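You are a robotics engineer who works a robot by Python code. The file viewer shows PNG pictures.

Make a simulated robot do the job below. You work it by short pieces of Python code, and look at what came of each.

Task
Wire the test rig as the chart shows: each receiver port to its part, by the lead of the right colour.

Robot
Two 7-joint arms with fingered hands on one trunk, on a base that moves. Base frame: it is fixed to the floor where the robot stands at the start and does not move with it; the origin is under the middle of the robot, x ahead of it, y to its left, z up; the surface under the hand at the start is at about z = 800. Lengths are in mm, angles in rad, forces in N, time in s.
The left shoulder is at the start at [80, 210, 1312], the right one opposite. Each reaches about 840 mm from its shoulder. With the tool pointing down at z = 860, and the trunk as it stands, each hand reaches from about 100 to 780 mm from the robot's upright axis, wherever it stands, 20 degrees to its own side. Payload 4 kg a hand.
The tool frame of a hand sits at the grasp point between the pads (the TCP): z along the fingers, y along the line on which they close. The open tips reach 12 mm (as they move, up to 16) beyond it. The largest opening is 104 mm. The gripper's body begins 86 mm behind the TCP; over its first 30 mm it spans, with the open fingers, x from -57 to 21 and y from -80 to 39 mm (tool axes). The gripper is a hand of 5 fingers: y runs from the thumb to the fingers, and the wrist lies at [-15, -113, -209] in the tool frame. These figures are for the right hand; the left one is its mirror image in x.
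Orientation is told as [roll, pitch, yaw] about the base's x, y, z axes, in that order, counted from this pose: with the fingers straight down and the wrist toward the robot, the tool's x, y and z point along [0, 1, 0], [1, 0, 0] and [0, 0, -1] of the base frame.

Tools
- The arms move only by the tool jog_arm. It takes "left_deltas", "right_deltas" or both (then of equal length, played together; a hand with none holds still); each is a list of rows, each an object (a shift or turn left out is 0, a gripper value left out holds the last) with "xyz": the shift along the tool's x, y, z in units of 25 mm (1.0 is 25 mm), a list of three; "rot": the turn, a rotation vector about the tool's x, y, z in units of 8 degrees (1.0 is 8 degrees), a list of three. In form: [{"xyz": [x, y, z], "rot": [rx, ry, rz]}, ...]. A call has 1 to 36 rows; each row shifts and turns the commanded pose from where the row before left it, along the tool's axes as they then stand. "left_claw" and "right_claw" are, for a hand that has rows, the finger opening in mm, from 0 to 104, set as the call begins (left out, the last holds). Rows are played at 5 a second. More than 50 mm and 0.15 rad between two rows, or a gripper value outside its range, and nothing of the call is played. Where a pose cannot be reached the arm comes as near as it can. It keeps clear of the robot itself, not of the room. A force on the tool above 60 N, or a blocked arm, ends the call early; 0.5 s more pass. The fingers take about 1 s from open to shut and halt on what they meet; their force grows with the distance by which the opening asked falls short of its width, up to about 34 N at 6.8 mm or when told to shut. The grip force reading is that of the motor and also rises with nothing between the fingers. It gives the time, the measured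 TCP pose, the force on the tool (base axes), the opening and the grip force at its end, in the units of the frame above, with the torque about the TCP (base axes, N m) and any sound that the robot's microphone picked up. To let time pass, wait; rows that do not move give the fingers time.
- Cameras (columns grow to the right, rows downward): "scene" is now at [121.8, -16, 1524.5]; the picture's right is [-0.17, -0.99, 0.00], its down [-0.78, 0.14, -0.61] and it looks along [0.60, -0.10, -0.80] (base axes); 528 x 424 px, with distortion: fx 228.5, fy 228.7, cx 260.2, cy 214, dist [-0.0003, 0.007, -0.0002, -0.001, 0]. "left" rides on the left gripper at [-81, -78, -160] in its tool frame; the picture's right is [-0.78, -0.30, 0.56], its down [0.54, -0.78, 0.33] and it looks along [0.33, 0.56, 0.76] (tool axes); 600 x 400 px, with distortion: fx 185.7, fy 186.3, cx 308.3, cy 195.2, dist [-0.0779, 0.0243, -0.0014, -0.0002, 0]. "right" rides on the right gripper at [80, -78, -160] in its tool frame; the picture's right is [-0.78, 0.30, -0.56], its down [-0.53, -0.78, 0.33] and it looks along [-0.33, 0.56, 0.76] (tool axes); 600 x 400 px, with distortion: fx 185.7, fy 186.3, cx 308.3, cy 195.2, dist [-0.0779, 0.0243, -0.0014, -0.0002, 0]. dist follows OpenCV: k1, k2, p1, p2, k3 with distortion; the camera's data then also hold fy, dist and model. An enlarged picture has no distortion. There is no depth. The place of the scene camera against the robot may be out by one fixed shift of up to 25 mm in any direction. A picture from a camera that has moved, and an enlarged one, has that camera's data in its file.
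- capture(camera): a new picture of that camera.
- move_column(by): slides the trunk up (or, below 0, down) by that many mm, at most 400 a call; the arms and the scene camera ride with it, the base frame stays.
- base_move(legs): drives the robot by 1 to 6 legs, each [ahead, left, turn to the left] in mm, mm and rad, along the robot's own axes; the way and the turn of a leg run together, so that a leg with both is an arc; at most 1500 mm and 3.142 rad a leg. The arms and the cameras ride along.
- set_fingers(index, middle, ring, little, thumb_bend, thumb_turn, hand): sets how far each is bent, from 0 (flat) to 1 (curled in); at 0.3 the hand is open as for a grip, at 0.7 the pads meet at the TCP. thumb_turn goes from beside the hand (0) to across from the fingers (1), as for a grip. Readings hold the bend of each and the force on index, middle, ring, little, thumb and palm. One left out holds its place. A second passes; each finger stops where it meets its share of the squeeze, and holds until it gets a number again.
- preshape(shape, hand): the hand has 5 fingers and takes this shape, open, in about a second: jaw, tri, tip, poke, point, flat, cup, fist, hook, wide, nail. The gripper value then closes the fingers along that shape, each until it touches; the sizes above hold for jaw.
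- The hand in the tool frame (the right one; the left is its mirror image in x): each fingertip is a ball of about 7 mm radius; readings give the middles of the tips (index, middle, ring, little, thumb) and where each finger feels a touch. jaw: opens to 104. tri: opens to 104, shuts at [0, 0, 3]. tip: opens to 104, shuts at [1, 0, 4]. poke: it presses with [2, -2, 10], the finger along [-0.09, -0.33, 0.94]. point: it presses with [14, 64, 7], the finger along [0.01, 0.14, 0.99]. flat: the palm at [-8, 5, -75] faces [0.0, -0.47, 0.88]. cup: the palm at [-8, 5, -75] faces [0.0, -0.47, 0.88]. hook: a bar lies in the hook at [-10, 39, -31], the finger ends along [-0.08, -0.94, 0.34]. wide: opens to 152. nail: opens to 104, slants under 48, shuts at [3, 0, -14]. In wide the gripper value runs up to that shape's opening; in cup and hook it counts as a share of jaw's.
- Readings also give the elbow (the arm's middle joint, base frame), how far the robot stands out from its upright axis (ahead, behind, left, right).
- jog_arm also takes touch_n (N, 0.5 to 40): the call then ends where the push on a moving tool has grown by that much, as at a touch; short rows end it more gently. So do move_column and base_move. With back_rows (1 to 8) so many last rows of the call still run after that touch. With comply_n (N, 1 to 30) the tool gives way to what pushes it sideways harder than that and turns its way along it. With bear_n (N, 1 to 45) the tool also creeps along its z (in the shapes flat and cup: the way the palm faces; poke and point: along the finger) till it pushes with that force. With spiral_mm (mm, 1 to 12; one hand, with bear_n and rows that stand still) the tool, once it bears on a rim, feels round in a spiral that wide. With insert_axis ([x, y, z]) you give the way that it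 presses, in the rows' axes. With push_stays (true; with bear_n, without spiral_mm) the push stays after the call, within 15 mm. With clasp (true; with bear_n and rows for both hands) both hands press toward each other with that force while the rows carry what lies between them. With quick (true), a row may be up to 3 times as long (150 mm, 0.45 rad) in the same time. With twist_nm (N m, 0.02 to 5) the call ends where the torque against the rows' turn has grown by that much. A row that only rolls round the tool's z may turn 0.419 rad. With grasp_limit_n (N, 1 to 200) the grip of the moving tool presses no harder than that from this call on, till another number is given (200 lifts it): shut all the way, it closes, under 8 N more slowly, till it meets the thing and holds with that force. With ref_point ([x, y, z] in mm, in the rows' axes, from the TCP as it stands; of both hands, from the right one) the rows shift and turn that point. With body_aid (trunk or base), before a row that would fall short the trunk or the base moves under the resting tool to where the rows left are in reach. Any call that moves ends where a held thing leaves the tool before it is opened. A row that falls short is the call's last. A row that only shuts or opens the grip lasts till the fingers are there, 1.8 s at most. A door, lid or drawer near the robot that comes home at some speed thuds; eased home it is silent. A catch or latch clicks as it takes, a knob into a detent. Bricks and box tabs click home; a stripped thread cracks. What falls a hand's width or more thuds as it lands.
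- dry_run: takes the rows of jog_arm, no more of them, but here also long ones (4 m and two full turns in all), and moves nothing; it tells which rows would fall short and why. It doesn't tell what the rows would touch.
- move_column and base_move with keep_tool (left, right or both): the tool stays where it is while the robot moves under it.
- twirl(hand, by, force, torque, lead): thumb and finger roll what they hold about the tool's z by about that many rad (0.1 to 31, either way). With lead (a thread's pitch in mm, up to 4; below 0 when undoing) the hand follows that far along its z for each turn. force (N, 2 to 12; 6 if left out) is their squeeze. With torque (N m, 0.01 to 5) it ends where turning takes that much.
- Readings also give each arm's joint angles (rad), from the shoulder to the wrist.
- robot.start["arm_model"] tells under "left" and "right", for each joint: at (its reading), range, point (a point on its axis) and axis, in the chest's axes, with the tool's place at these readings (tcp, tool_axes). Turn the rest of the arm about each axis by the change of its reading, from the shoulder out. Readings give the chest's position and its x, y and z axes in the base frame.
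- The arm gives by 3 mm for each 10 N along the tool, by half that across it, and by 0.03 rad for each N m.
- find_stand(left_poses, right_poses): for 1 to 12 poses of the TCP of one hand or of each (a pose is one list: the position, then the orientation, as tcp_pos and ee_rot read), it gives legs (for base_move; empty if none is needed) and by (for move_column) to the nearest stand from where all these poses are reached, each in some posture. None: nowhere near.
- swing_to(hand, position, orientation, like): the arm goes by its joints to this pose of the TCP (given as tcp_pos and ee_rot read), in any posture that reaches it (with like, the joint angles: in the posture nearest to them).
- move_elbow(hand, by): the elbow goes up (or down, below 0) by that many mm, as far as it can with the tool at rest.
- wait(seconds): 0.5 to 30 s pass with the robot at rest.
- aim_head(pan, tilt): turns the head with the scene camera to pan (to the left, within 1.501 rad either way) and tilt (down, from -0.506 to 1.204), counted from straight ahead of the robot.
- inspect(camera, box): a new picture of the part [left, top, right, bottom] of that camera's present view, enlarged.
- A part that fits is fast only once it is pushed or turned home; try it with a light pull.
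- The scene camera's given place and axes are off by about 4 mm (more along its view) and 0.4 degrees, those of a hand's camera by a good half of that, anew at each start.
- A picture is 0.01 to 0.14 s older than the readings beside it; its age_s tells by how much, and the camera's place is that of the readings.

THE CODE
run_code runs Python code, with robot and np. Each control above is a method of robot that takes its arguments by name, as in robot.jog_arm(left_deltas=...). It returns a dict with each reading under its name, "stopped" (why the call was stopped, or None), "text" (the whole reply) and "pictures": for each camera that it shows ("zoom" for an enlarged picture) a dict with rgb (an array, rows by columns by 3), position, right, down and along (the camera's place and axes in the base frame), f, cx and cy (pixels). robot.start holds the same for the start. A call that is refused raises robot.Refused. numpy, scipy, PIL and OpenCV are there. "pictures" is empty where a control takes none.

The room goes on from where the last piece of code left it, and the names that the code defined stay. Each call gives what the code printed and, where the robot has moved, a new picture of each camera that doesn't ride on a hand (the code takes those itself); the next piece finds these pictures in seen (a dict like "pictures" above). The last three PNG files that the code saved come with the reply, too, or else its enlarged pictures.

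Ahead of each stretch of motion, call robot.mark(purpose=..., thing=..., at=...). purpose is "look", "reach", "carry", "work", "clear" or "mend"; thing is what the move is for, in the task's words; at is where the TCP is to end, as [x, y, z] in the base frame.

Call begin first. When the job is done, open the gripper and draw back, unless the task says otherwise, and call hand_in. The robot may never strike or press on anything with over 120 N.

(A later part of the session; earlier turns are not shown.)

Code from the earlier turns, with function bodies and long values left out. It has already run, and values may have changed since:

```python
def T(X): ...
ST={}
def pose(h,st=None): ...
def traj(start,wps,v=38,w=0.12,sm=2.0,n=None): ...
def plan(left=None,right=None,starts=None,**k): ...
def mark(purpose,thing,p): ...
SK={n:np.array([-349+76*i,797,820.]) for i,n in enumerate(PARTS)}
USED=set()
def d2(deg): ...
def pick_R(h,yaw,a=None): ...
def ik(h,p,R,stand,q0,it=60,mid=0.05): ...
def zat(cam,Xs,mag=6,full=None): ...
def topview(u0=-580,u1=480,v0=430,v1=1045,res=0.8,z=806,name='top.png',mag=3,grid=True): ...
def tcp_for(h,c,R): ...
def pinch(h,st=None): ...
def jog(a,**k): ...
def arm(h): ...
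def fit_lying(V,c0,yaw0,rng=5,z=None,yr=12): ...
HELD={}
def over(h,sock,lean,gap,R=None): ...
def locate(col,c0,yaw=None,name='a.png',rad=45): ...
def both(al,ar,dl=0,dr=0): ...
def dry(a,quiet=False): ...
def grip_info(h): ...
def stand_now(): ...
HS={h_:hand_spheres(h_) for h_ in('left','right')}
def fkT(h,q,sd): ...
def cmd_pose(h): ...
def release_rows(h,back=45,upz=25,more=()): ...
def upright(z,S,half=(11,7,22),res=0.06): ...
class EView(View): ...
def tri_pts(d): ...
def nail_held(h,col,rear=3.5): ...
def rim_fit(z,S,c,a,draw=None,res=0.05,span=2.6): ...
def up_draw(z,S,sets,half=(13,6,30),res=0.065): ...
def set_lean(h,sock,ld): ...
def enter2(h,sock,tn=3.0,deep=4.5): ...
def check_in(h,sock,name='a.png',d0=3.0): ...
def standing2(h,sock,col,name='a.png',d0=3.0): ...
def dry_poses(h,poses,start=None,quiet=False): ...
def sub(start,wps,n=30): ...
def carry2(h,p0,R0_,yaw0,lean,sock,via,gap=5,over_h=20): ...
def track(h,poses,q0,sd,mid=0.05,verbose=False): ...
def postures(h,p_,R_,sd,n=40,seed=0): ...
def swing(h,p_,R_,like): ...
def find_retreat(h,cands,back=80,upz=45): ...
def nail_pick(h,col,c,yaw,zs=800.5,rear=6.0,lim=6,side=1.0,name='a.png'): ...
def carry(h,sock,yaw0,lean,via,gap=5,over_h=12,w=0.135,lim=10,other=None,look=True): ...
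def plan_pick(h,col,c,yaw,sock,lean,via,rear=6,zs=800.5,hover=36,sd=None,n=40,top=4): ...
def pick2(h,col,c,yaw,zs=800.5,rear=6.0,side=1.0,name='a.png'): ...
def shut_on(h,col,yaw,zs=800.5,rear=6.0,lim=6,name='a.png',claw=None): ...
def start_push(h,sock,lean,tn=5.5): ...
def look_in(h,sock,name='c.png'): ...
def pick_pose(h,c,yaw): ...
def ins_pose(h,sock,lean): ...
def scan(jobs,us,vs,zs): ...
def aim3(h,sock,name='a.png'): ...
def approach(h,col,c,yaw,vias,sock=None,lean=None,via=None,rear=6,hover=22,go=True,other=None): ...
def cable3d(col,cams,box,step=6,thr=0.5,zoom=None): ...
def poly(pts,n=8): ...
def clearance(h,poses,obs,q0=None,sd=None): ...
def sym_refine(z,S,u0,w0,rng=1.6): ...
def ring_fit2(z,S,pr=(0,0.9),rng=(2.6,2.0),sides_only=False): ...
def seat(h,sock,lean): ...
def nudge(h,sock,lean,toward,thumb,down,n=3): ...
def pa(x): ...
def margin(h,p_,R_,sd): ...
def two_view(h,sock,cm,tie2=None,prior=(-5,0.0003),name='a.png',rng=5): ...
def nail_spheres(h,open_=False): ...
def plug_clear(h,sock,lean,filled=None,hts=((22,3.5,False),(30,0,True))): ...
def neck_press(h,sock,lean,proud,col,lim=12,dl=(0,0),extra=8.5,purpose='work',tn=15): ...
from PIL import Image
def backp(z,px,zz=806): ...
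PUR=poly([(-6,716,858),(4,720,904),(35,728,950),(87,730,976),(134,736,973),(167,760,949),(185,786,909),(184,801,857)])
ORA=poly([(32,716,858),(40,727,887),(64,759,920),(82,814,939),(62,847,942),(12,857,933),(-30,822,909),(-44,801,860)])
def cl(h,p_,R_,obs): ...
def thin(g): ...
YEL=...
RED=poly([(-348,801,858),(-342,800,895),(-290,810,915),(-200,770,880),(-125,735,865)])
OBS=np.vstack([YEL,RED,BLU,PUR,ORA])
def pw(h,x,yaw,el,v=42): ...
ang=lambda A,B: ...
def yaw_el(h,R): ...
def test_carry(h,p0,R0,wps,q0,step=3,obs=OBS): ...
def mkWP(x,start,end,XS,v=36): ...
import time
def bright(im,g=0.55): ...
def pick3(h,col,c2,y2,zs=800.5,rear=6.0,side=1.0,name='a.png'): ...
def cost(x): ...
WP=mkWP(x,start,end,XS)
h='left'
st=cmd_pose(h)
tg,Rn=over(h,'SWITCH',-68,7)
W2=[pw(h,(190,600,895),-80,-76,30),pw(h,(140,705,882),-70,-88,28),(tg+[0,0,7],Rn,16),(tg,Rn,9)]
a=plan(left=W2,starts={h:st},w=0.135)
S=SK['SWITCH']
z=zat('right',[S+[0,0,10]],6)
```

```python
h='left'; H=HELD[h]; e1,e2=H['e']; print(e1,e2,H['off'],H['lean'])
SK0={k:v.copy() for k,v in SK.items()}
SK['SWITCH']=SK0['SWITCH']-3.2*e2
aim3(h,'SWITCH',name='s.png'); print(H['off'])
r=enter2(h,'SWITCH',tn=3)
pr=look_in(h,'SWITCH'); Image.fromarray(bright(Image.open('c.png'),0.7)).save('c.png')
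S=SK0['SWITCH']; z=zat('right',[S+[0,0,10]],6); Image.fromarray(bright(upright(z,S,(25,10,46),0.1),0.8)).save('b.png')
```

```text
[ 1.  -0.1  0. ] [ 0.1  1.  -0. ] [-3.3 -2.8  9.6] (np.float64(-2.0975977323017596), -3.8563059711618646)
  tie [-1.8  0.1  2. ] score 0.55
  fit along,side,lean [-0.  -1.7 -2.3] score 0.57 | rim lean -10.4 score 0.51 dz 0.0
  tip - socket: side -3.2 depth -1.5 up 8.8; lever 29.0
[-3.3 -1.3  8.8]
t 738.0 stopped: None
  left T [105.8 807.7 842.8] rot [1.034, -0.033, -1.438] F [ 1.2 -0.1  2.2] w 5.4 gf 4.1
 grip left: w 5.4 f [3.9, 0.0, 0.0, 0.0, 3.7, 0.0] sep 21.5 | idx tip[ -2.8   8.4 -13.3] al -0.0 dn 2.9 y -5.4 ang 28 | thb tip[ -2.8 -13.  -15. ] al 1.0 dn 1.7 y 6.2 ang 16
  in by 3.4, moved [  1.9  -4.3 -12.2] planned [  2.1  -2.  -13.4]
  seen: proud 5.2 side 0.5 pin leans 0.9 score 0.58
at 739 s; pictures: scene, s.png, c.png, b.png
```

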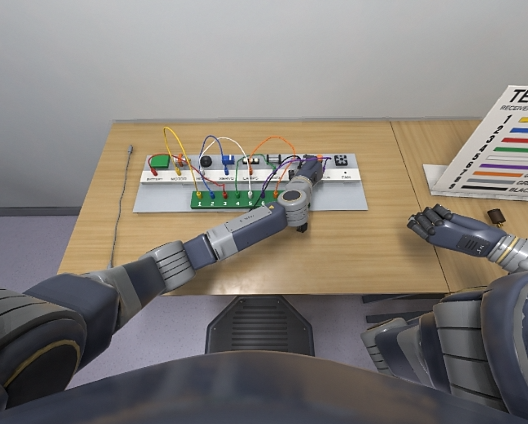

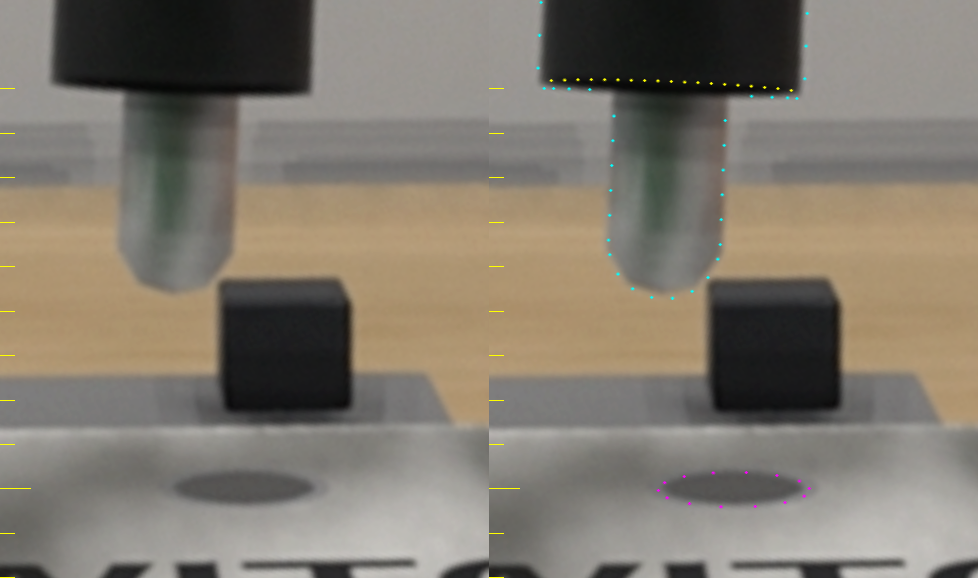

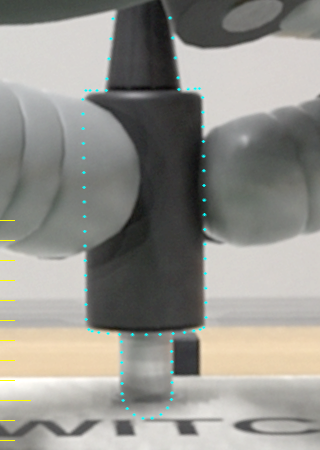

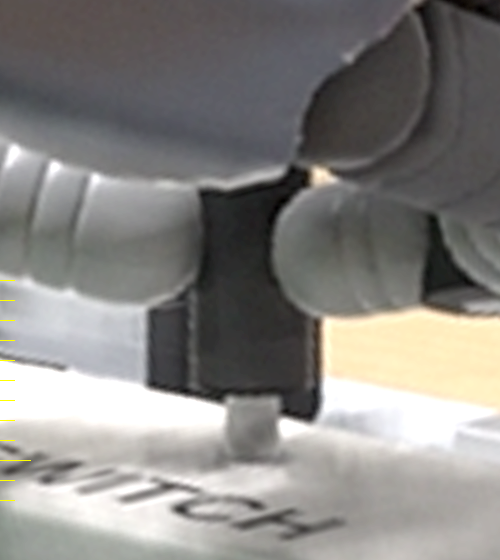

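```python
print(pinch(h),SK['SWITCH'])
HELD[h]['tie'][2]=1.0
ok=seat('left','SWITCH',-68); print(ok)
for n in ('a.png','c.png'): Image.fromarray(bright(Image.open(n),0.7)).save(n)
```

```text
[110.5 795.  847.9] [107.7 798.1 822.4]
t 744.7 stopped: stopped in row 5 (left hand): the force on the tool changed by as much as was asked; the commanded pose now lies on the row's line, as far along as the tool got
  left T [106.2 810.8 839.1] rot [1.028, -0.071, -1.439] F [ 0.1 -1.   2.2] w 4.6 gf 9.8
 grip left: w 4.6 f [9.4, 0.0, 0.0, 0.0, 9.7, 0.0] sep 21.6 | idx tip[ -4.3   7.9 -12.6] al -0.2 dn 4.3 y -3.5 ang 51 | thb tip[ -2.6 -13.5 -14.6] al 1.3 dn 3.4 y 5.2 ang 33
  down 3.699999999999932
  seen: proud 3.9 side 1.3 pin leans 0.8 score 0.57
t 747.0 stopped: None
  left T [103.5 809.2 850.5] rot [1.051, -0.001, -1.451] F [-0.2 -0.6 -0.3] w 18.9 gf 0.1
  off [0.5 2.2 1.5] [0.1, 0.0, 0.0, 0.0, 0.0, 0.1]
t 749.7 stopped: None
  left T [104.4 811.  842.9] rot [1.055, -0.026, -1.45] F [0.4 0.1 7.9] w 4.6 gf 12.3
  ! heard: snap
 grip left: w 4.6 f [10.9, 0.1, 0.0, 0.0, 12.3, 0.0] sep 21.6 | idx tip[ -3.8   7.8 -12.3] al 2.3 dn 2.0 y -4.3 ang 25 | thb tip[  0.2 -13.3 -14.5] al 6.5 dn 1.7 y 5.4 ang 17
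  down 7.600000000000023
True
at 750 s; pictures: scene, a.png, c.png
```

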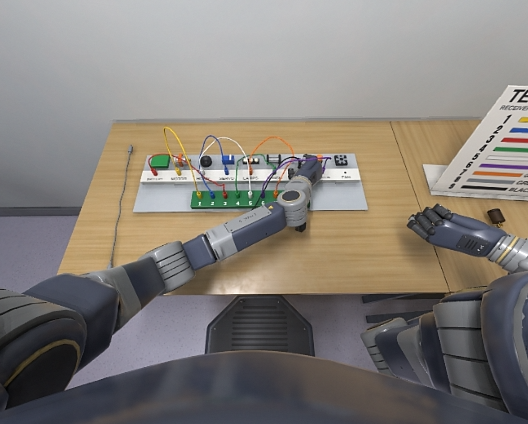

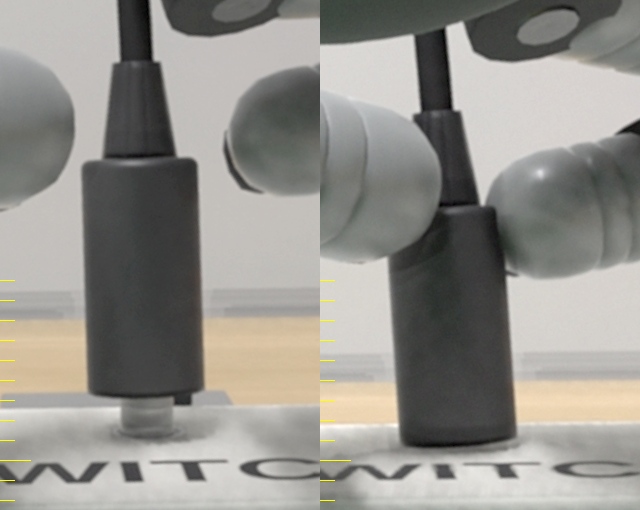

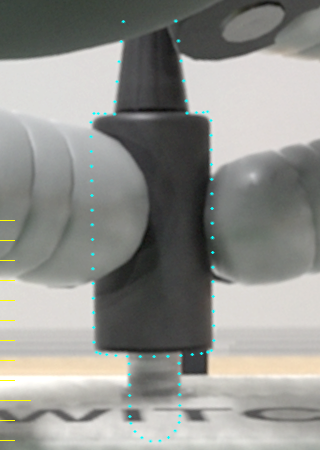

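```python
h='left'; SK['SWITCH']=SK0['SWITCH'].copy()
more=[pw(h,(135,605,925),-75,-70,30),pw(h,(-80,600,965),-67,-42),pw(h,(-260,630,960),-42,-36),pw(h,(-390,675,955),-12,-35)]
a,end_=release_rows(h,back=95,upz=16,more=more); print(len(a['left_deltas']))
if len(a['left_deltas'])<=36 and dry(a,True):
    mark('clear','black lead',end_[0]); r=jog(a,left_claw=21); arm(h)
topview(-600,330,430,1000,0.8)
```

```text
29
t 760.4 stopped: None
  left T [-394.9  671.4  937.6] rot [0.079, 0.003, -0.465] F [0.7 0.4 1.3] w 20.6 gf 0.1
  left q [0.68, 0.35, 0.02, 1.97, 0.45, -1.8, -0.71] elbow [-281.4  399.3  927.7]
at 760 s; pictures: scene, top.png
```

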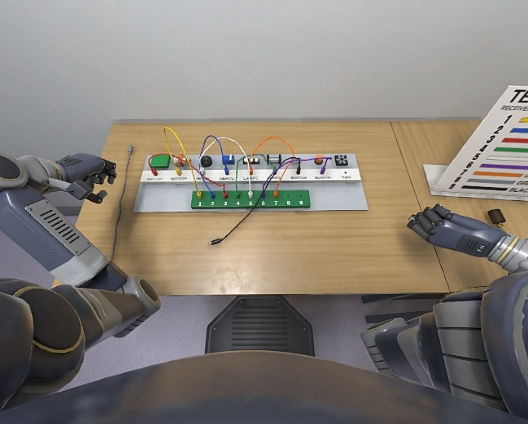

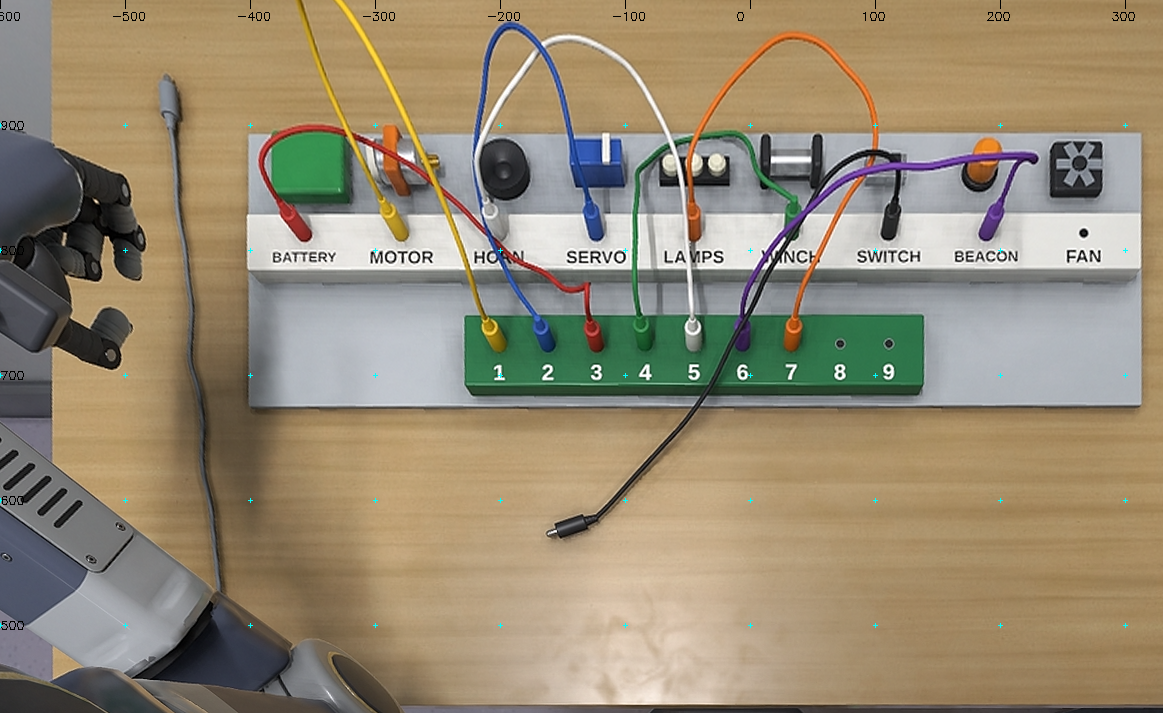

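```python
sd=stand_now()
for ln in range(-80,-9,10):
    p_,R_=ins_pose('left','P8',ln); p_=p_+[0,0,8]
    print('left P8',ln,plug_clear('left','P8',ln),'| P9 filled',plug_clear('left','P8',ln,filled=USED|{'P9'}),'m %.2f'%margin('left',p_,R_,sd)[0],'pur',cl('left',p_,R_,PUR)[0],'ora',cl('left',p_,R_,ORA)[0])
for ln in range(-40,1,10):
    p_,R_=ins_pose('right','P8',ln); p_=p_+[0,0,8]
    print('right P8',ln,plug_clear('right','P8',ln,filled=USED|{'P9'}),'m %.2f'%margin('right',p_,R_,sd)[0],'pur',cl('right',p_,R_,PUR)[0],'ora',cl('right',p_,R_,ORA)[0])
cb,yb=locate('black',(-144,579),198); cg,yg=locate('grey',(-465,918),96,name='b.png')
```

```text
left P8 -80 [(1.5, 'P7', 8), (0.2, 'P7', 8)] | P9 filled [(-5.8, 'P9', 2), (-10.0, 'P9', 2)] m 0.60 pur 36 ora 3
left P8 -70 [(7.4, 'P7', 8), (6.0, 'P7', 7)] | P9 filled [(-7.6, 'P9', 2), (-6.7, 'P9', 2)] m 0.60 pur 37 ora 7
left P8 -60 [(13.4, 'P7', 7), (10.7, 'P7', 7)] | P9 filled [(-7.0, 'P9', 3), (-0.7, 'P9', 2)] m 0.60 pur 39 ora 10
left P8 -50 [(17.5, 'P7', 7), (15.5, 'P7', 7)] | P9 filled [(-1.7, 'P9', 3), (5.5, 'P9', 2)] m 0.60 pur 38 ora 8
left P8 -40 [(21.7, 'P7', 7), (19.8, 'P7', 6)] | P9 filled [(4.5, 'P9', 2), (11.5, 'P9', 2)] m 0.60 pur 36 ora 8
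left P8 -30 [(25.5, 'P7', 6), (22.5, 'P7', 6)] | P9 filled [(9.9, 'P9', 2), (17.3, 'P9', 2)] m 0.48 pur 35 ora 10
left P8 -20 [(27.5, 'P7', 6), (25.2, 'P7', 6)] | P9 filled [(12.8, 'P9', 13), (20.4, 'P9', 15)] m 0.43 pur 34 ora 12
left P8 -10 [(29.4, 'P7', 6), (27.9, 'P7', 6)] | P9 filled [(11.7, 'P9', 15), (18.7, 'P9', 15)] m 0.35 pur 30 ora 16
right P8 -40 [(3.1, 'P9', 9), (8.0, 'P9', 10)] m 0.60 pur 24 ora 7
right P8 -30 [(7.4, 'P9', 10), (12.0, 'P9', 10)] m 0.60 pur 11 ora 9
right P8 -20 [(11.4, 'P9', 11), (15.4, 'P9', 11)] m 0.54 pur -1 ora 12
right P8 -10 [(11.0, 'P9', 15), (18.1, 'P9', 15)] m 0.40 pur -12 ora 15
right P8 0 [(10.4, 'P9', 15), (17.9, 'P9', 15)] m 0.24 pur -15 ora 18
  black at [-142.8  578.7  806.8] yaw 198.7 score 0.51
  grey at [-464.5  918.4  806.8] yaw 94.1 score 0.47
at 760 s; pictures: a.png, b.png
```

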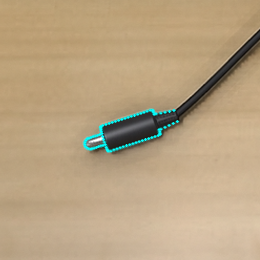

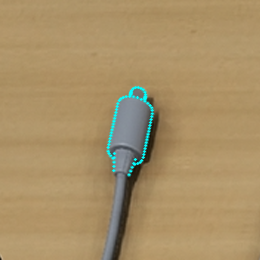

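```python
h='left'; Rg=pick_R(h,yg); pg=tcp_for(h,np.r_[cg[:2]-6*d2(yg)[:2],808.8],Rg)
WL=[pw(h,(-450,770,935),35,-22),pw(h,(-465,880,890),82,-5,36),(pg+[0,0,42],Rg,20),(pg+[0,0,24],Rg,14)]
al=plan(left=WL,w=0.135); print(len(al['left_deltas']),dry(al,True))
print(clearance(h,traj(pose(h),WL,w=0.135),OBS)[::2])
VIA=[((-135,585,880),0.05,-15),((0,590,930),0.45,-50),((180,610,940),0.9,-80)]
print(approach('right','black',cb,yb,[((170,560,935),0.45),((-60,565,900),0.85)],'P9',300,VIA,go=False))
Image.new('RGB',(8,8)).save('s.png')
```

```text
19 True
[(110, 3), (102, 2), (101, 0), (102, 1), (92, 5), (86, 5), (85, 7), (64, 20), (28, 20), (20, 20)]
 approach rows 20
 dry: right hand would fall short: row 4, 5, 6 (row 4: joint 1, 6 at its end (1 is at the shoulder); short by 28.0 mm and 0.122 rad; another posture of the arm reaches the last pose; with body_aid the robot looks for a place from which the rows are in reach)
False
at 760 s; pictures: scene, s.png
```

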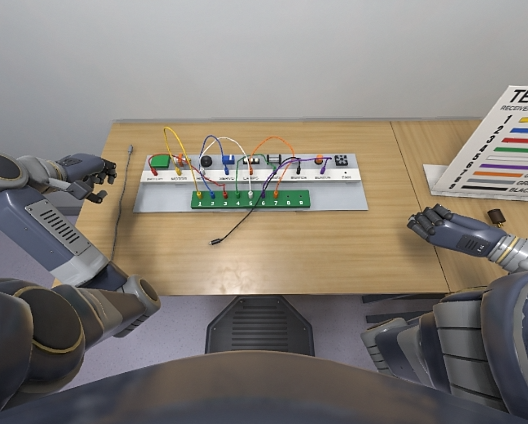

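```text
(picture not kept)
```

```python
h='right'; arm(h)
hv,Rb,out=plan_pick(h,'black',cb,yb,'P9',300,VIA,n=60,top=6)
pe,Re=ins_pose(h,'P9',300); print('ins'); [print(' ',np.round(q,2).tolist(),'%.2f'%m,np.round(E)) for q,m,E in postures(h,pe,Re,sd,80)]
print('pick'); [print(' ',np.round(q,2).tolist(),'%.2f'%m,np.round(E)) for q,m,E in postures(h,hv,Rb,sd,80)]
Image.new('RGB',(8,8)).save('s.png')
```

```text
right q [1.67, 0.22, -0.46, 1.75, 1.41, -2.01, -2.53] elbow [237.5 320.4 922.6]
  m 0.10 [0.71, -0.3, -1.28, 1.84, 0.07, -1.01, 0.27] elbow [138. 249. 934.] -> [1.35, 0.83, -1.85, 1.54, 2.03, -0.83, -2.74] [ 410.  361. 1020.] far 2.8
  m 0.15 [0.74, 0.4, -1.86, 1.84, 0.13, -0.94, 1.12] elbow [283. 409. 945.] -> [1.0, 1.37, -2.36, 1.54, 0.29, 0.56, -0.5] [ 444.  479. 1174.] far 3.6
  m 0.06 [-0.63, -0.05, -0.17, 1.84, 0.1, -0.99, 0.62] elbow [210. 305. 920.] -> [-0.17, 0.14, 0.55, 1.54, 1.09, -1.66, -2.75] [172. 356. 919.] far 3.1
  carry rows 29
ins
  [1.15, 0.22, -1.0, 1.52, -1.81, 1.44, 0.47] 0.57 [242. 339. 923.]
  [1.24, 1.02, -2.01, 1.52, -0.75, 0.67, 0.21] 0.56 [ 438.  396. 1068.]
  [0.37, 0.13, -0.07, 1.52, -1.97, 1.59, 0.42] 0.42 [195. 350. 919.]
  [1.33, 0.33, -1.3, 1.52, 1.45, -1.32, -2.65] 0.35 [279. 334. 933.]
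  [0.78, 0.15, -0.54, 1.52, 1.23, -1.53, -2.7] 0.30 [213. 345. 920.]
  [0.17, 0.13, 0.16, 1.52, 1.14, -1.61, -2.73] 0.27 [187. 353. 919.]
  [-0.38, 1.35, 2.34, 1.52, -0.78, -1.86, 2.32] 0.14 [  67.  603. 1166.]
  [-1.74, -0.5, 1.59, 1.52, 1.64, -1.14, -2.65] 0.13 [332. 336. 956.]
  [-1.74, -0.56, 1.53, 1.52, -1.44, 1.09, 0.49] 0.13 [347. 338. 965.]
  [-0.29, 1.42, 2.44, 1.52, 2.22, 1.78, -0.9] 0.12 [  90.  615. 1190.]
  [0.81, 1.5, -2.57, 1.52, -2.35, -0.68, 2.31] 0.00 [ 414.  528. 1214.]
pick
  [0.71, -0.3, -1.28, 1.84, 0.07, -1.01, 0.27] 0.72 [138. 249. 934.]
  [0.03, -0.08, -0.79, 1.84, 0.1, -0.99, 0.56] 0.72 [199. 295. 921.]
  [-0.63, -0.05, -0.17, 1.84, 0.1, -0.99, 0.62] 0.72 [210. 305. 920.]
  [0.74, 0.4, -1.86, 1.84, 0.13, -0.94, 1.12] 0.70 [283. 409. 945.]
  [-1.68, 1.37, 2.31, 1.84, -0.11, -0.98, -1.15] 0.19 [-108.  287. 1173.]
at 760 s; pictures: s.png
```

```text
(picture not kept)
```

```python
h='right'; q0=np.array(ST['right_joint angles']); qp=ik(h,hv,Rb,sd,[0.3,-0.1,-0.9,1.84,0.1,-0.99,0.5],60,0)[0]; print(np.round(qp,2))
for t in np.linspace(0,1,9):
    p_,R_,P=fkT(h,(1-t)*q0+t*qp,sd); C=HS[h][:,:3]@R_.T+p_; print(np.round(p_),yaw_el(h,R_),'low %.0f'%(C[:,2]-HS[h][:,3]).min(),'W',np.round(P[5]),'E',np.round(P[3]))
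for vias in ([pw(h,(220,600,915),262,-70),pw(h,(60,580,900),240,-42),pw(h,(-70,570,885),212,-14)],
             [pw(h,(220,600,915),250,-75),pw(h,(60,580,900),222,-50),pw(h,(-70,570,885),205,-18)],
             [pw(h,(220,600,900),245,-80),pw(h,(60,580,890),215,-60),pw(h,(-70,570,885),202,-25)]):
    WR=vias+[(hv+[0,0,12],Rb,25),(hv-[0,0,12],Rb,14)]; ps=test_carry(h,*pose(h),WR,q0,step=4); print(dry(plan(right=WR,w=0.135),True))
Image.new('RGB',(8,8)).save('s.png')
```

```text
[ 0.2 -0.1 -1.   1.8  0.1 -1.   0.5]
[370. 595. 938.] [-90. -88.  -2.] low 920 W [ 486.  421. 1052.] E [235. 318. 922.]
[322. 631. 900.] [-98. -68. -11.] low 886 W [ 448.  486. 1042.] E [225. 325. 921.]
[265. 653. 869.] [-109.  -50.  -14.] low 854 W [ 395.  540. 1033.] E [215. 328. 920.]
[203. 665. 845.] [-120.  -36.  -12.] low 830 W [ 332.  578. 1025.] E [205. 328. 919.]
[137. 668. 827.] [-131.  -26.   -7.] low 814 W [ 263.  600. 1019.] E [197. 324. 918.]
[ 69. 662. 817.] [-140.  -19.   -3.] low 805 W [ 191.  603. 1013.] E [191. 317. 919.]
[ -1. 647. 813.] [-148.  -14.   -0.] low 801 W [ 121.  588. 1009.] E [188. 308. 919.]
[-72. 621. 817.] [-156.   -8.    0.] low 806 W [  58.  556. 1006.] E [188. 299. 920.]
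[-142.  579.  831.] [-161.    0.    0.] low 820 W [   6.  509. 1005.] E [192. 289. 921.]
rows 20
0 [362.0, 598.0, 936.0] [1.62, 0.2, -0.42, 1.78, 1.37, -2.01, -2.5] e 1.2 m 0.00 E [228. 322. 921.] W [ 477.  426. 1055.] sh 345 (230, 2)
4 [216.0, 608.0, 906.0] [1.21, -0.2, -0.43, 2.21, 0.85, -1.83, -2.12] e 0.0 m 0.18 E [116. 297. 929.] W [ 310.  472. 1077.] sh 232 (130, 14)
8 [72.0, 587.0, 888.0] [0.87, -0.36, -0.88, 2.29, 0.24, -1.58, -1.18] e 0.0 m 0.28 E [106. 246. 942.] W [ 156.  501. 1093.] sh 209 (92, 14)
12 [-42.0, 573.0, 874.0] [0.94, -0.44, -1.25, 2.12, 0.02, -1.43, -0.45] e 0.0 m 0.44 E [ 90. 239. 949.] W [  70.  512. 1075.] sh 255 (85, 14)
16 [-133.0, 578.0, 844.0] [0.94, -0.59, -1.26, 1.89, -0.0, -1.1, -0.11] e 0.0 m 0.56 E [ 57. 217. 973.] W [  12.  510. 1021.] sh 316 (88, 3)
19 [-142.0, 579.0, 819.0] [0.89, -0.55, -1.22, 1.81, 0.05, -0.99, -0.06] e 0.0 m 0.61 E [ 71. 217. 966.] W [  6. 509. 993.] sh 337 (84, 4)
 dry: right hand would fall short: row 15, 16, 17, 18 (row 15: the arm would meet the robot's body; short by 24.0 mm and 0.122 rad; another posture of the arm reaches the last pose; with body_aid the robot looks for a place from which the rows are in reach)
False
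rows 20
0 [363.0, 598.0, 936.0] [1.62, 0.19, -0.41, 1.79, 1.37, -2.0, -2.5] e 0.0 m 0.00 E [224. 322. 921.] W [ 474.  424. 1054.] sh 343 (230, 2)
4 [218.0, 609.0, 907.0] [1.19, -0.43, -0.37, 2.3, 0.77, -1.59, -2.2] e 0.0 m 0.27 E [ 56. 273. 954.] W [ 277.  442. 1067.] sh 206 (130, 14)
8 [82.0, 588.0, 889.0] [0.98, -0.86, -0.93, 2.34, -0.15, -1.13, -1.37] e 0.0 m 0.22 E [  -1.  189. 1033.] W [ 117.  459. 1087.] sh 193 (98, 14)
12 [-41.0, 573.0, 874.0] [1.04, -0.91, -1.19, 2.14, -0.35, -1.18, -0.69] e 0.0 m 0.24 E [ -13.  195. 1040.] W [  44.  487. 1080.] sh 250 (92, 14)
16 [-134.0, 578.0, 844.0] [1.04, -0.79, -1.2, 1.89, -0.06, -1.07, -0.32] e 0.0 m 0.36 E [   7.  207. 1012.] W [   9.  508. 1022.] sh 316 (88, 3)
19 [-142.0, 579.0, 819.0] [0.98, -0.68, -1.18, 1.81, 0.03, -1.0, -0.22] e 0.0 m 0.47 E [ 34. 210. 990.] W [  6. 509. 993.] sh 337 (84, 4)
 dry: right hand would fall short: row 9, 10, 11, 12, 13, 14 (row 9: the arm would meet the robot's body; short by 22.0 mm and 0.087 rad; another posture of the arm reaches the last pose; with body_aid the robot looks for a place from which the rows are in reach)
False
rows 20
0 [363.0, 598.0, 935.0] [1.62, 0.18, -0.41, 1.79, 1.36, -2.0, -2.51] e 0.0 m 0.01 E [222. 322. 920.] W [ 473.  422. 1052.] sh 343 (230, 2)
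4 [221.0, 609.0, 894.0] [1.19, -0.6, -0.32, 2.28, 0.8, -1.41, -2.39] e 0.0 m 0.28 E [ 15. 260. 982.] W [ 259.  425. 1042.] sh 211 (132, 14)
8 [79.0, 588.0, 880.0] [1.01, -1.15, -0.86, 2.27, -0.26, -0.64, -1.56] e 21.7 m 0.00 E [ -44.  173. 1108.] W [  82.  443. 1065.] sh 214 (104, 14)
12 [-41.0, 574.0, 872.0] [0.98, -1.03, -1.19, 2.11, -0.6, -0.98, -0.6] e 0.0 m 0.13 E [ -21.  173. 1069.] W [  14.  472. 1081.] sh 259 (99, 14)
16 [-133.0, 578.0, 844.0] [1.03, -0.79, -1.21, 1.89, -0.09, -1.06, -0.29] e 0.0 m 0.37 E [   8.  206. 1012.] W [   6.  506. 1023.] sh 315 (88, 3)
19 [-142.0, 579.0, 819.0] [0.98, -0.67, -1.19, 1.81, 0.03, -0.99, -0.21] e 0.0 m 0.48 E [ 37. 210. 988.] W [  6. 509. 993.] sh 337 (84, 4)
 dry: right hand would fall short: row 8, 9, 10, 11, 12, 13, 14 (row 8: the arm would meet the robot's body; short by 21.0 mm and 0.087 rad; another posture of the arm reaches the last pose; with body_aid the robot looks for a place from which the rows are in reach)
False
at 760 s; pictures: scene, s.png
```

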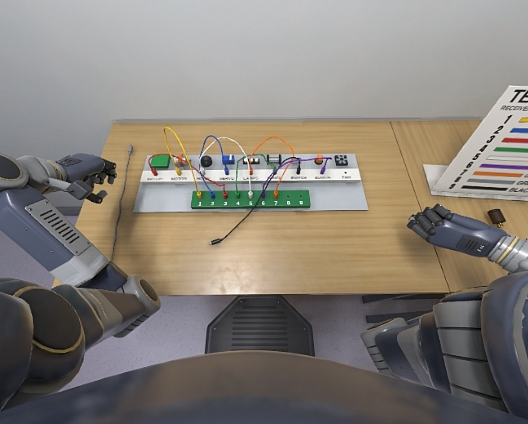

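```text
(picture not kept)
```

```python
BLK=poly([(-100,605,812),(-80,625,825),(-35,665,865),(10,700,905),(50,735,930),(90,780,930),(108,801,880)])
PLG=np.array([SK[k]+[0,0,z_] for k in USED for z_ in (10,22,34)])
def opt_path(h,st,q0,x0,start,end,obs,secs=25,clr=15,v=40,fixpos=False,sig=(10,10,8,6,6),elb=175,seed=0,extra=None):
    s=1 if h=='right' else -1; sh=np.array(sd[:3])+[210*s,80,0]; rs=np.random.RandomState(seed); x0=np.array(x0,float); sig=np.array(sig,float)
    def wp(x): return list(start)+[pw(h,r_[:3],r_[3],r_[4],v) for r_ in x]+list(end)
    def cost(x):
        ps=traj(st,wp(x),w=0.14); tr=track(h,ps,q0,sd,mid=0.01); m=np.array([t[2] for t in tr]); d=np.array([np.linalg.norm(t[5]-sh) for t in tr]); e=max(t[1] for t in tr)
        E=np.array([t[4] for t in tr]); c=0
        for p_,R_ in ps[2:-3]:
            C=HS[h][:,:3]@R_.T+p_; D=(np.linalg.norm(C[:,None]-obs[None],axis=2)-HS[h][:,3][:,None]).min(); c+=max(clr-D,0)**2*2e-3+max(830-(C[:,2]-HS[h][:,3]).min(),0)**2*1e-3
        return len(ps)*0.04+np.sum(np.maximum(0.3-m,0)**2)*3+np.sum(np.maximum(255-d,0)**2)*2e-4+e*0.02+c+np.sum(np.maximum(elb-s*(E[:,0]-sd[0]),0)**2)*1e-4+np.sum(((x-x0)/sig)**2)*2e-3+(extra(x) if extra else 0)
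    x=x0.copy(); best=cost(x); b0=best; t0=time.time(); n=0
    while time.time()-t0<secs:
        x2=x+rs.randn(*x.shape)*sig*rs.choice([0.5,1.2])*(rs.rand(*x.shape)<0.3); c_=cost(x2); n+=1
        if c_<best: x,best=x2,c_
    print('cost %.2f -> %.2f (%d tries)'%(b0,best,n)); print(x.round()); return wp(x),x
h='right'; OB2=np.vstack([BLK,PUR,ORA,PLG])
WR,xr=opt_path(h,pose(h),q0,[(265,640,915,251,-50),(120,615,895,232,-22),(-30,580,880,212,-8)],[],[(hv+[0,0,15],Rb,25),(hv-[0,0,12],Rb,14)],OB2,secs=30)
ps=test_carry(h,*pose(h),WR,q0,step=3,obs=OB2); ar=plan(right=WR,w=0.135); print(len(ar['right_deltas']),dry(ar,True))
Image.new('RGB',(8,8)).save('s.png')
```

```text
cost 2.12 -> 1.21 (255 tries)
[[288. 666. 902. 250. -74.]
 [115. 619. 890. 239. -38.]
 [-40. 580. 873. 221.  -9.]]
rows 20
0 [366.0, 604.0, 934.0] [1.61, 0.2, -0.42, 1.77, 1.36, -1.98, -2.5] e 0.0 m 0.03 E [229. 322. 921.] W [ 477.  429. 1053.] sh 347 (228, 2)
3 [292.0, 667.0, 898.0] [1.28, -0.02, -0.49, 2.0, 0.91, -1.6, -2.1] e 0.0 m 0.41 E [166. 317. 919.] W [ 358.  502. 1057.] sh 289 (123, 3)
6 [183.0, 644.0, 883.0] [1.02, -0.08, -0.66, 2.13, 0.58, -1.63, -1.45] e 0.0 m 0.38 E [159. 302. 921.] W [ 259.  535. 1081.] sh 253 (60, 14)
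9 [70.0, 610.0, 871.0] [0.83, -0.06, -0.86, 2.1, 0.48, -1.63, -0.8] e 0.0 m 0.38 E [172. 300. 920.] W [ 175.  556. 1078.] sh 261 (57, 14)
12 [-40.0, 582.0, 858.0] [0.71, -0.12, -1.02, 2.01, 0.42, -1.44, -0.26] e 0.0 m 0.56 E [169. 286. 922.] W [  99.  549. 1050.] sh 285 (31, 14)
15 [-116.0, 579.0, 849.0] [0.66, -0.21, -1.21, 1.92, 0.18, -1.15, 0.19] e 0.0 m 0.64 E [159. 267. 927.] W [  31.  520. 1027.] sh 308 (31, 14)
18 [-142.0, 579.0, 823.0] [0.64, -0.26, -1.23, 1.82, 0.08, -0.98, 0.31] e 0.0 m 0.75 E [150. 254. 931.] W [  6. 509. 996.] sh 335 (13, 12)
19 [-142.0, 579.0, 819.0] [0.63, -0.26, -1.22, 1.81, 0.08, -0.97, 0.3] e 0.0 m 0.76 E [151. 253. 931.] W [  6. 509. 993.] sh 337 (10, 12)
 dry: right hand would fall short: row 16 (row 16: the arm would meet the robot's body; short by 11.0 mm and 0.052 rad; another posture of the arm reaches the last pose; with body_aid the robot looks for a place from which the rows are in reach)
21 False
at 760 s; pictures: scene, s.png
```

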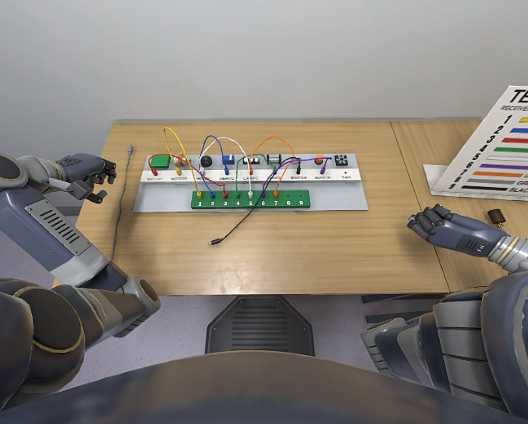

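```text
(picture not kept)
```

```python
h='right'; pb=hv-[0,0,36]
for xs,v3 in (([(288,666,902,250,-74),(115,619,890,239,-38),(-40,580,873,221,-9)],28),
           ([(300,680,905,262,-70),(130,630,890,252,-32),(-40,585,873,232,-4)],30),
           ([(310,690,905,268,-68),(150,640,890,262,-25),(-30,585,875,240,0)],30),
           ([(310,690,905,270,-60),(150,640,890,268,-10),(-30,585,875,240,6)],30)):
    WR=[pw(h,x_[:3],x_[3],x_[4],40) for x_ in xs]+[(hv+[0,0,15],Rb,v3),(hv-[0,0,12],Rb,14)]
    ps=traj(pose(h),WR,w=0.135); tr=track(h,ps,q0,sd,mid=0.01); print(len(ps),'m %.2f'%min(t[2] for t in tr[2:]),'E',np.round(tr[-1][4]),np.round(tr[-1][0],2),min(c_[0] for c_ in clearance(h,ps[:-3],OB2)))
    print(dry(plan(right=WR+[(pb,Rb,9)],w=0.135),True))
Image.new('RGB',(8,8)).save('s.png')
```

```text
21 m 0.25 E [153. 255. 930.] [ 0.6 -0.2 -1.2  1.8  0.1 -1.   0.3] 29
 dry: right hand would fall short: row 16 (row 16: the arm would meet the robot's body; short by 24.0 mm and 0.105 rad; another posture of the arm reaches the last pose; with body_aid the robot looks for a place from which the rows are in reach)
False
22 m 0.20 E [170. 266. 926.] [ 0.5 -0.2 -1.2  1.8  0.1 -1.   0.4] 19
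True
23 m 0.19 E [145. 250. 933.] [ 0.7 -0.3 -1.2  1.8  0.1 -1.   0.3] 15
True
25 m 0.13 E [256. 357. 928.] [ 1.   0.2 -2.   1.8  0.1 -0.9  0.9] 8
True
at 760 s; pictures: scene, s.png
```

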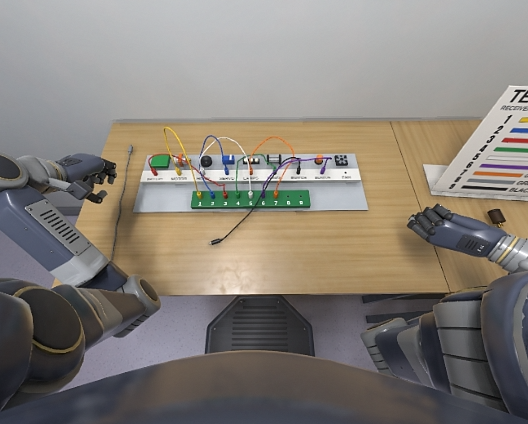

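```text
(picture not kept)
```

```python
h='right'; WR=[pw(h,x_[:3],x_[3],x_[4],40) for x_ in [(300,680,905,262,-70),(130,630,893,252,-32),(-40,582,878,232,-4)]]+[(hv+[0,0,15],Rb,30),(hv-[0,0,12],Rb,14)]
ar=plan(right=WR,w=0.135); a=both(al,ar)
if dry(a,True):
    mark('reach','black lead and grey lead',hv-[0,0,12]); r=jog(a,left_claw=21,right_claw=21); arm('left'); arm('right'); print(pose('right')[0]-WR[-1][0],pose('left')[0]-WL[-1][0])
def hand_fit(h,col,c,yaw):
    z=zat(h,[c],6); z['rgb']=bright(z['rgb']); V=EView(z,col); c2,y2,sc=fit_lying(V,c,yaw,5,z=806.7,yr=6); print(' ',col,c2,'%.1f score %.2f'%(y2,sc)); return c2,y2,V.overlay(c2,d2(y2),400,36)
cb2,yb2,i1=hand_fit('right','black',cb,yb); cg2,yg2,i2=hand_fit('left','grey',cg,yg); Image.fromarray(np.hstack([i1,i2])).save('c.png')
```

```text
t 765.8 stopped: None
  left T [-465.4  919.4  820.5] rot [-0.526, -0.004, 1.384] F [0.3 0.1 0.1] w 20.6 gf 0.1
  right T [-142.5  579.8  818.7] rot [0.522, 0.003, 0.065] F [-0.3  0.5  0.3] w 21.5 gf 0.0
  left q [0.19, 0.73, 0.11, 0.82, -0.73, -1.01, 1.76] elbow [-263.7  519.   982.6]
  right q [0.56, -0.23, -1.2, 1.81, 0.07, -0.96, 0.36] elbow [164.4 257.7 927.4]
[-0.7  0.5 -0.4] [-0.7  2.2  1.4]
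  black [-144.9  576.9  806.7] 199.2 score 0.58
  grey [-467.   920.2  806.7] 93.7 score 0.48
at 766 s; pictures: scene, c.png
```

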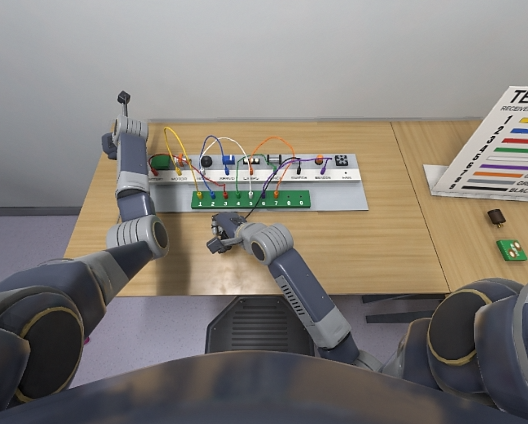

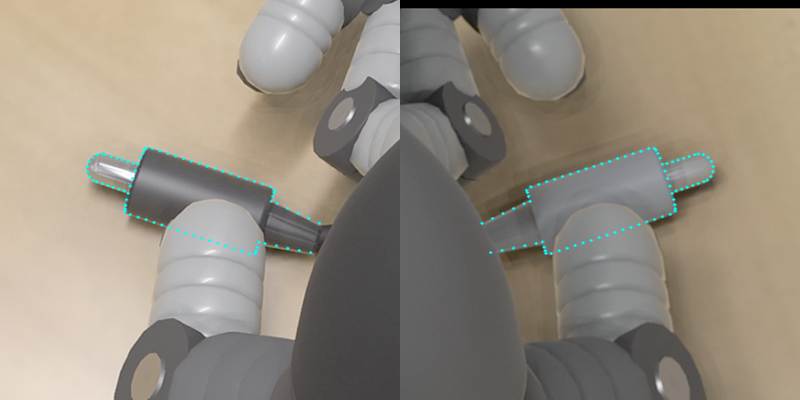

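```python
yR=pick3('right','black',cb2,yb2,name='a.png'); print(yR)
if yR is not None:
    yL=pick3('left','grey',cg2,yg2,name='b.png'); print(yL)
    Image.fromarray(np.hstack([bright(Image.open('a.png')),bright(Image.open('b.png'))])).save('c.png')
grip_info('right')
```

```text
down: pinch [-138.1  581.   809.8] want [-139.5  579.8  809.8] [0.0, 0.1, 0.0, 0.0, 0.0, 0.0] None
 on table: pinch [-138.4  581.4  808.6] [0.1, 0.1, 0.0, 0.0, 1.5, 0.0] [None, None, None, None, [-0.9, -21.4, -7.6]]
 shut: pinch [-138.7  581.4  808.2]
 grip right: w 6.2 f [6.6, 0.1, 0.1, 0.0, 6.8, 0.0] sep 22.2 | idx tip[  3.4   8.8 -13.1] al -1.1 dn 1.8 y -3.0 ang 30 | thb tip[  3.1 -13.3 -15.1] al 0.5 dn 2.0 y 4.4 ang 25
  held: rear 7.0 yaw off 3.6 score 0.58
199.15345931477069
 down: pinch [-468.8  913.4  809.9] want [-467.6  914.2  809.8] [0.1, 0.0, 0.0, 0.1, 0.0, 0.0] None
 on table: pinch [-467.   915.1  808.1] [1.2, 0.0, 0.1, 0.1, 1.5, 0.0] [[2.6, 21.8, -8.1], None, None, None, [2.2, -21.3, -7.3]]
 shut: pinch [-467.8  914.3  807.8]
 grip left: w 7.7 f [5.9, 0.1, 0.0, 0.1, 7.0, 0.1] sep 22.9 | idx tip[ -4.7   9.1 -14. ] al -0.8 dn 1.4 y -4.8 ang 16 | thb tip[ -3.  -13.7 -15.6] al -0.1 dn 3.3 y 3.8 ang 41
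  held: rear 6.9 yaw off -0.8 score 0.45
93.71633236848871
 grip right: w 6.3 f [6.7, 0.1, 0.0, 0.0, 8.6, 0.0] sep 22.9 | idx tip[  4.1   9.5 -13.9] al 0.5 dn 1.1 y -5.4 ang 11 | thb tip[  3.1 -13.3 -15.1] al 1.7 dn 2.8 y 3.9 ang 36
at 773 s; pictures: scene, a.png, b.png, c.png
```

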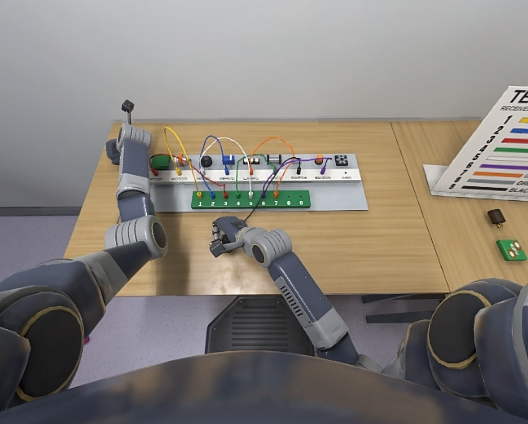

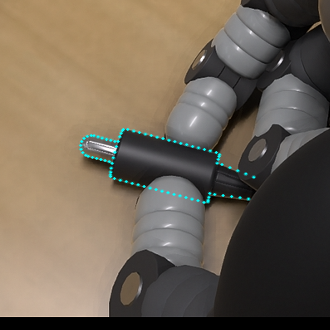

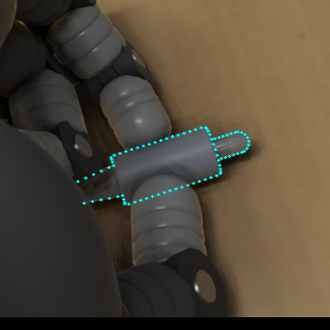

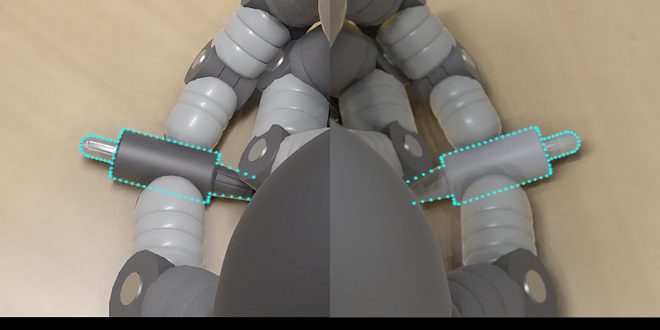

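```python
stR=cmd_pose('right'); stL=cmd_pose('left'); pR=pose('right')[0]; pL=pose('left')[0]
WR=[(pR+[0,0,14],stR[1],7),pw('right',(-115,580,875),208,-4,30),pw('right',(-30,585,900),232,-10,36),pw('right',(135,630,915),254,-36,36),pw('right',(295,685,925),272,-78,30)]
test_carry('right',*stR,WR,np.array(ST['right_joint angles']),step=4,obs=np.vstack([PUR,ORA,PLG]))
h='left'; tgL,RnL=over(h,'P8',-62,7)
WL=[(pL+[0,0,14],stL[1],7),pw(h,(-465,870,890),80,-8,36),pw(h,(-455,760,935),28,-22,36),pw(h,(-390,665,935),-12,-37,36),pw(h,(-260,625,920),-42,-36,36),pw(h,(-100,615,910),-62,-42,36),pw(h,(60,630,895),-66,-72,34),pw(h,(82,688,876),-62,-88,20),(tgL+[0,0,7],RnL,12),(tgL,RnL,9)]
test_carry('left',*stL,WL,np.array(ST['left_joint angles']),step=4,obs=np.vstack([PUR,ORA,YEL,RED,PLG]))
aL=plan(left=WL,starts={'left':stL},w=0.147); aR=plan(right=WR,starts={'right':stR},w=0.135); print(len(aL['left_deltas']),len(aR['right_deltas']))
a=both(aL,aR); a1={k:v[:36] for k,v in a.items()}; print(dry(a1,True))
Image.new('RGB',(8,8)).save('s.png')
```

```text
rows 20
0 [-143.0, 579.0, 795.0] [0.53, -0.24, -1.12, 1.74, 0.12, -0.88, 0.29] e 0.0 m 0.82 E [160. 254. 930.] W [  6. 509. 968.] sh 354 (71, 14)
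4 [-118.0, 579.0, 853.0] [0.52, -0.07, -1.16, 1.92, 0.24, -1.17, 0.26] e 0.0 m 0.65 E [187. 297. 920.] W [  29.  527. 1033.] sh 309 (74, 14)
8 [-4.0, 592.0, 888.0] [0.7, 0.16, -0.99, 2.0, 0.71, -1.61, -0.36] e 0.0 m 0.39 E [222. 349. 921.] W [ 131.  585. 1084.] sh 288 (56, 14)
12 [129.0, 632.0, 900.0] [1.02, 0.28, -0.94, 2.01, 0.86, -1.78, -1.02] e 0.0 m 0.23 E [255. 355. 927.] W [ 238.  594. 1109.] sh 285 (43, 14)
16 [240.0, 676.0, 912.0] [1.34, 0.27, -0.84, 1.92, 1.06, -1.71, -1.82] e 0.0 m 0.30 E [254. 332. 926.] W [ 350.  564. 1091.] sh 309 (87, 14)
19 [294.0, 697.0, 917.0] [1.4, 0.32, -0.74, 1.76, 1.23, -1.67, -2.21] e 0.0 m 0.34 E [268. 332. 929.] W [ 413.  556. 1069.] sh 350 (114, 3)
rows 38
0 [-468.0, 919.0, 795.0] [0.2, 0.74, 0.11, 0.72, -0.76, -0.94, 1.81] e 0.0 m 0.68 E [-267.  520.  984.] W [-347.  809.  968.] sh 547 (8, 20)
4 [-466.0, 883.0, 860.0] [0.21, 0.65, 0.15, 1.12, -0.54, -1.14, 1.3] e 0.0 m 0.86 E [-264.  498.  968.] W [-364.  771. 1044.] sh 487 (71, 18)
8 [-460.0, 812.0, 900.0] [0.36, 0.52, 0.15, 1.5, -0.14, -1.3, 0.47] e 0.0 m 0.70 E [-276.  459.  948.] W [-407.  687. 1095.] sh 410 (90, 5)
12 [-444.0, 742.0, 921.0] [0.53, 0.45, 0.12, 1.72, 0.19, -1.55, -0.2] e 0.0 m 0.46 E [-288.  436.  941.] W [-435.  621. 1126.] sh 361 (109, 0)
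16 [-392.0, 671.0, 920.0] [0.63, 0.27, 0.05, 1.98, 0.41, -1.72, -0.72] e 0.0 m 0.29 E [-268.  386.  924.] W [-407.  557. 1129.] sh 295 (102, 3)
20 [-265.0, 631.0, 907.0] [0.55, 0.07, -0.09, 2.16, 0.56, -1.8, -0.94] e 0.0 m 0.21 E [-235.  335.  918.] W [-333.  539. 1116.] sh 248 (72, 3)
24 [-125.0, 621.0, 898.0] [0.27, -0.04, -0.37, 2.2, 0.38, -1.61, -0.86] e 0.0 m 0.36 E [-233.  305.  919.] W [-209.  540. 1106.] sh 235 (84, 0)
28 [8.0, 634.0, 889.0] [-0.1, 0.01, -0.75, 2.03, -0.27, -1.25, -0.49] e 0.0 m 0.54 E [-248.  327.  918.] W [ -52.  494. 1072.] sh 282 (69, 12)
32 [71.0, 687.0, 874.0] [-0.31, 0.25, -0.89, 1.63, -0.71, -1.16, -0.11] e 0.0 m 0.85 E [-230.  399.  925.] W [  44.  492. 1008.] sh 382 (35, 1)
36 [66.0, 725.0, 856.0] [-0.29, 0.28, -0.88, 1.48, -0.81, -1.05, -0.04] e 0.0 m 0.96 E [-228.  407.  927.] W [ 48. 519. 973.] sh 416 (11, 1)
37 [66.0, 726.0, 853.0] [-0.29, 0.28, -0.87, 1.47, -0.82, -1.04, -0.03] e 0.0 m 0.96 E [-228.  407.  927.] W [ 48. 519. 971.] sh 417 (12, 1)
38 21
True
at 773 s; pictures: scene, s.png
```

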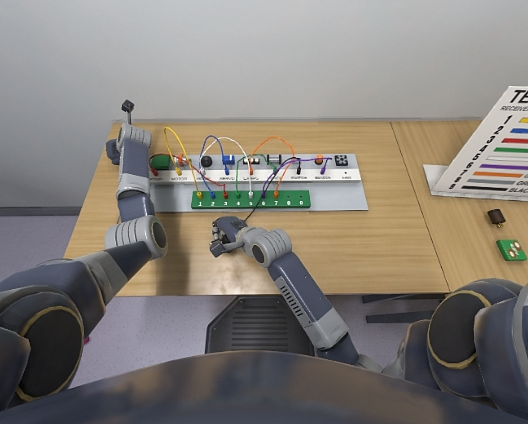

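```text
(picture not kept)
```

```python
aL=plan(left=WL[:7],starts={'left':stL},w=0.145); a=both(aL,aR); print(len(a['left_deltas']))
if len(a['left_deltas'])<=36 and dry(a,True):
    mark('carry','grey lead to port 8, black lead toward port 9',tgL); r=jog(a,grasp_limit_n=7); grip_info('left'); grip_info('right'); arm('left'); arm('right')
topview(-600,400,430,1000,0.85)
Image.fromarray(np.hstack([bright(zat(h,[pinch(h)],2.5)['rgb'],0.7) for h in ('left','right')])).save('b.png')
```

```text
31
t 780.6 stopped: None
  left T [ 57.2 642.3 886.5] rot [0.734, -0.01, -1.407] F [ 0.6 -0.8  0.8] w 6.6 gf 3.4
  right T [292.6 699.6 916.4] rot [-0.837, 0.004, 1.349] F [ 0.6  0.1 -0.2] w 5.5 gf 3.2
 grip left: w 6.6 f [3.1, 0.0, 0.0, 0.0, 3.2, 0.1] sep 22.6 | idx tip[ -3.2   8.8 -13.3] al 1.4 dn 1.3 y -5.0 ang 14 | thb tip[ -3.  -13.7 -15.6] al -0.2 dn 2.7 y 5.9 ang 24
 grip right: w 5.5 f [3.5, 0.0, 0.0, 0.1, 3.7, 0.0] sep 23.7 | idx tip[  3.9   9.3 -12.2] al -0.4 dn 0.3 y -5.3 ang 4 | thb tip[  3.6 -14.2 -15.3] al -0.1 dn 2.8 y 5.2 ang 29
  left q [-0.27, 0.11, -0.8, 1.88, -0.5, -1.2, -0.29] elbow [-239.   357.5  919.3]
  right q [1.41, 0.31, -0.76, 1.78, 1.22, -1.66, -2.21] elbow [267.  330.7 930.4]
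at 781 s; pictures: scene, top.png, b.png
```

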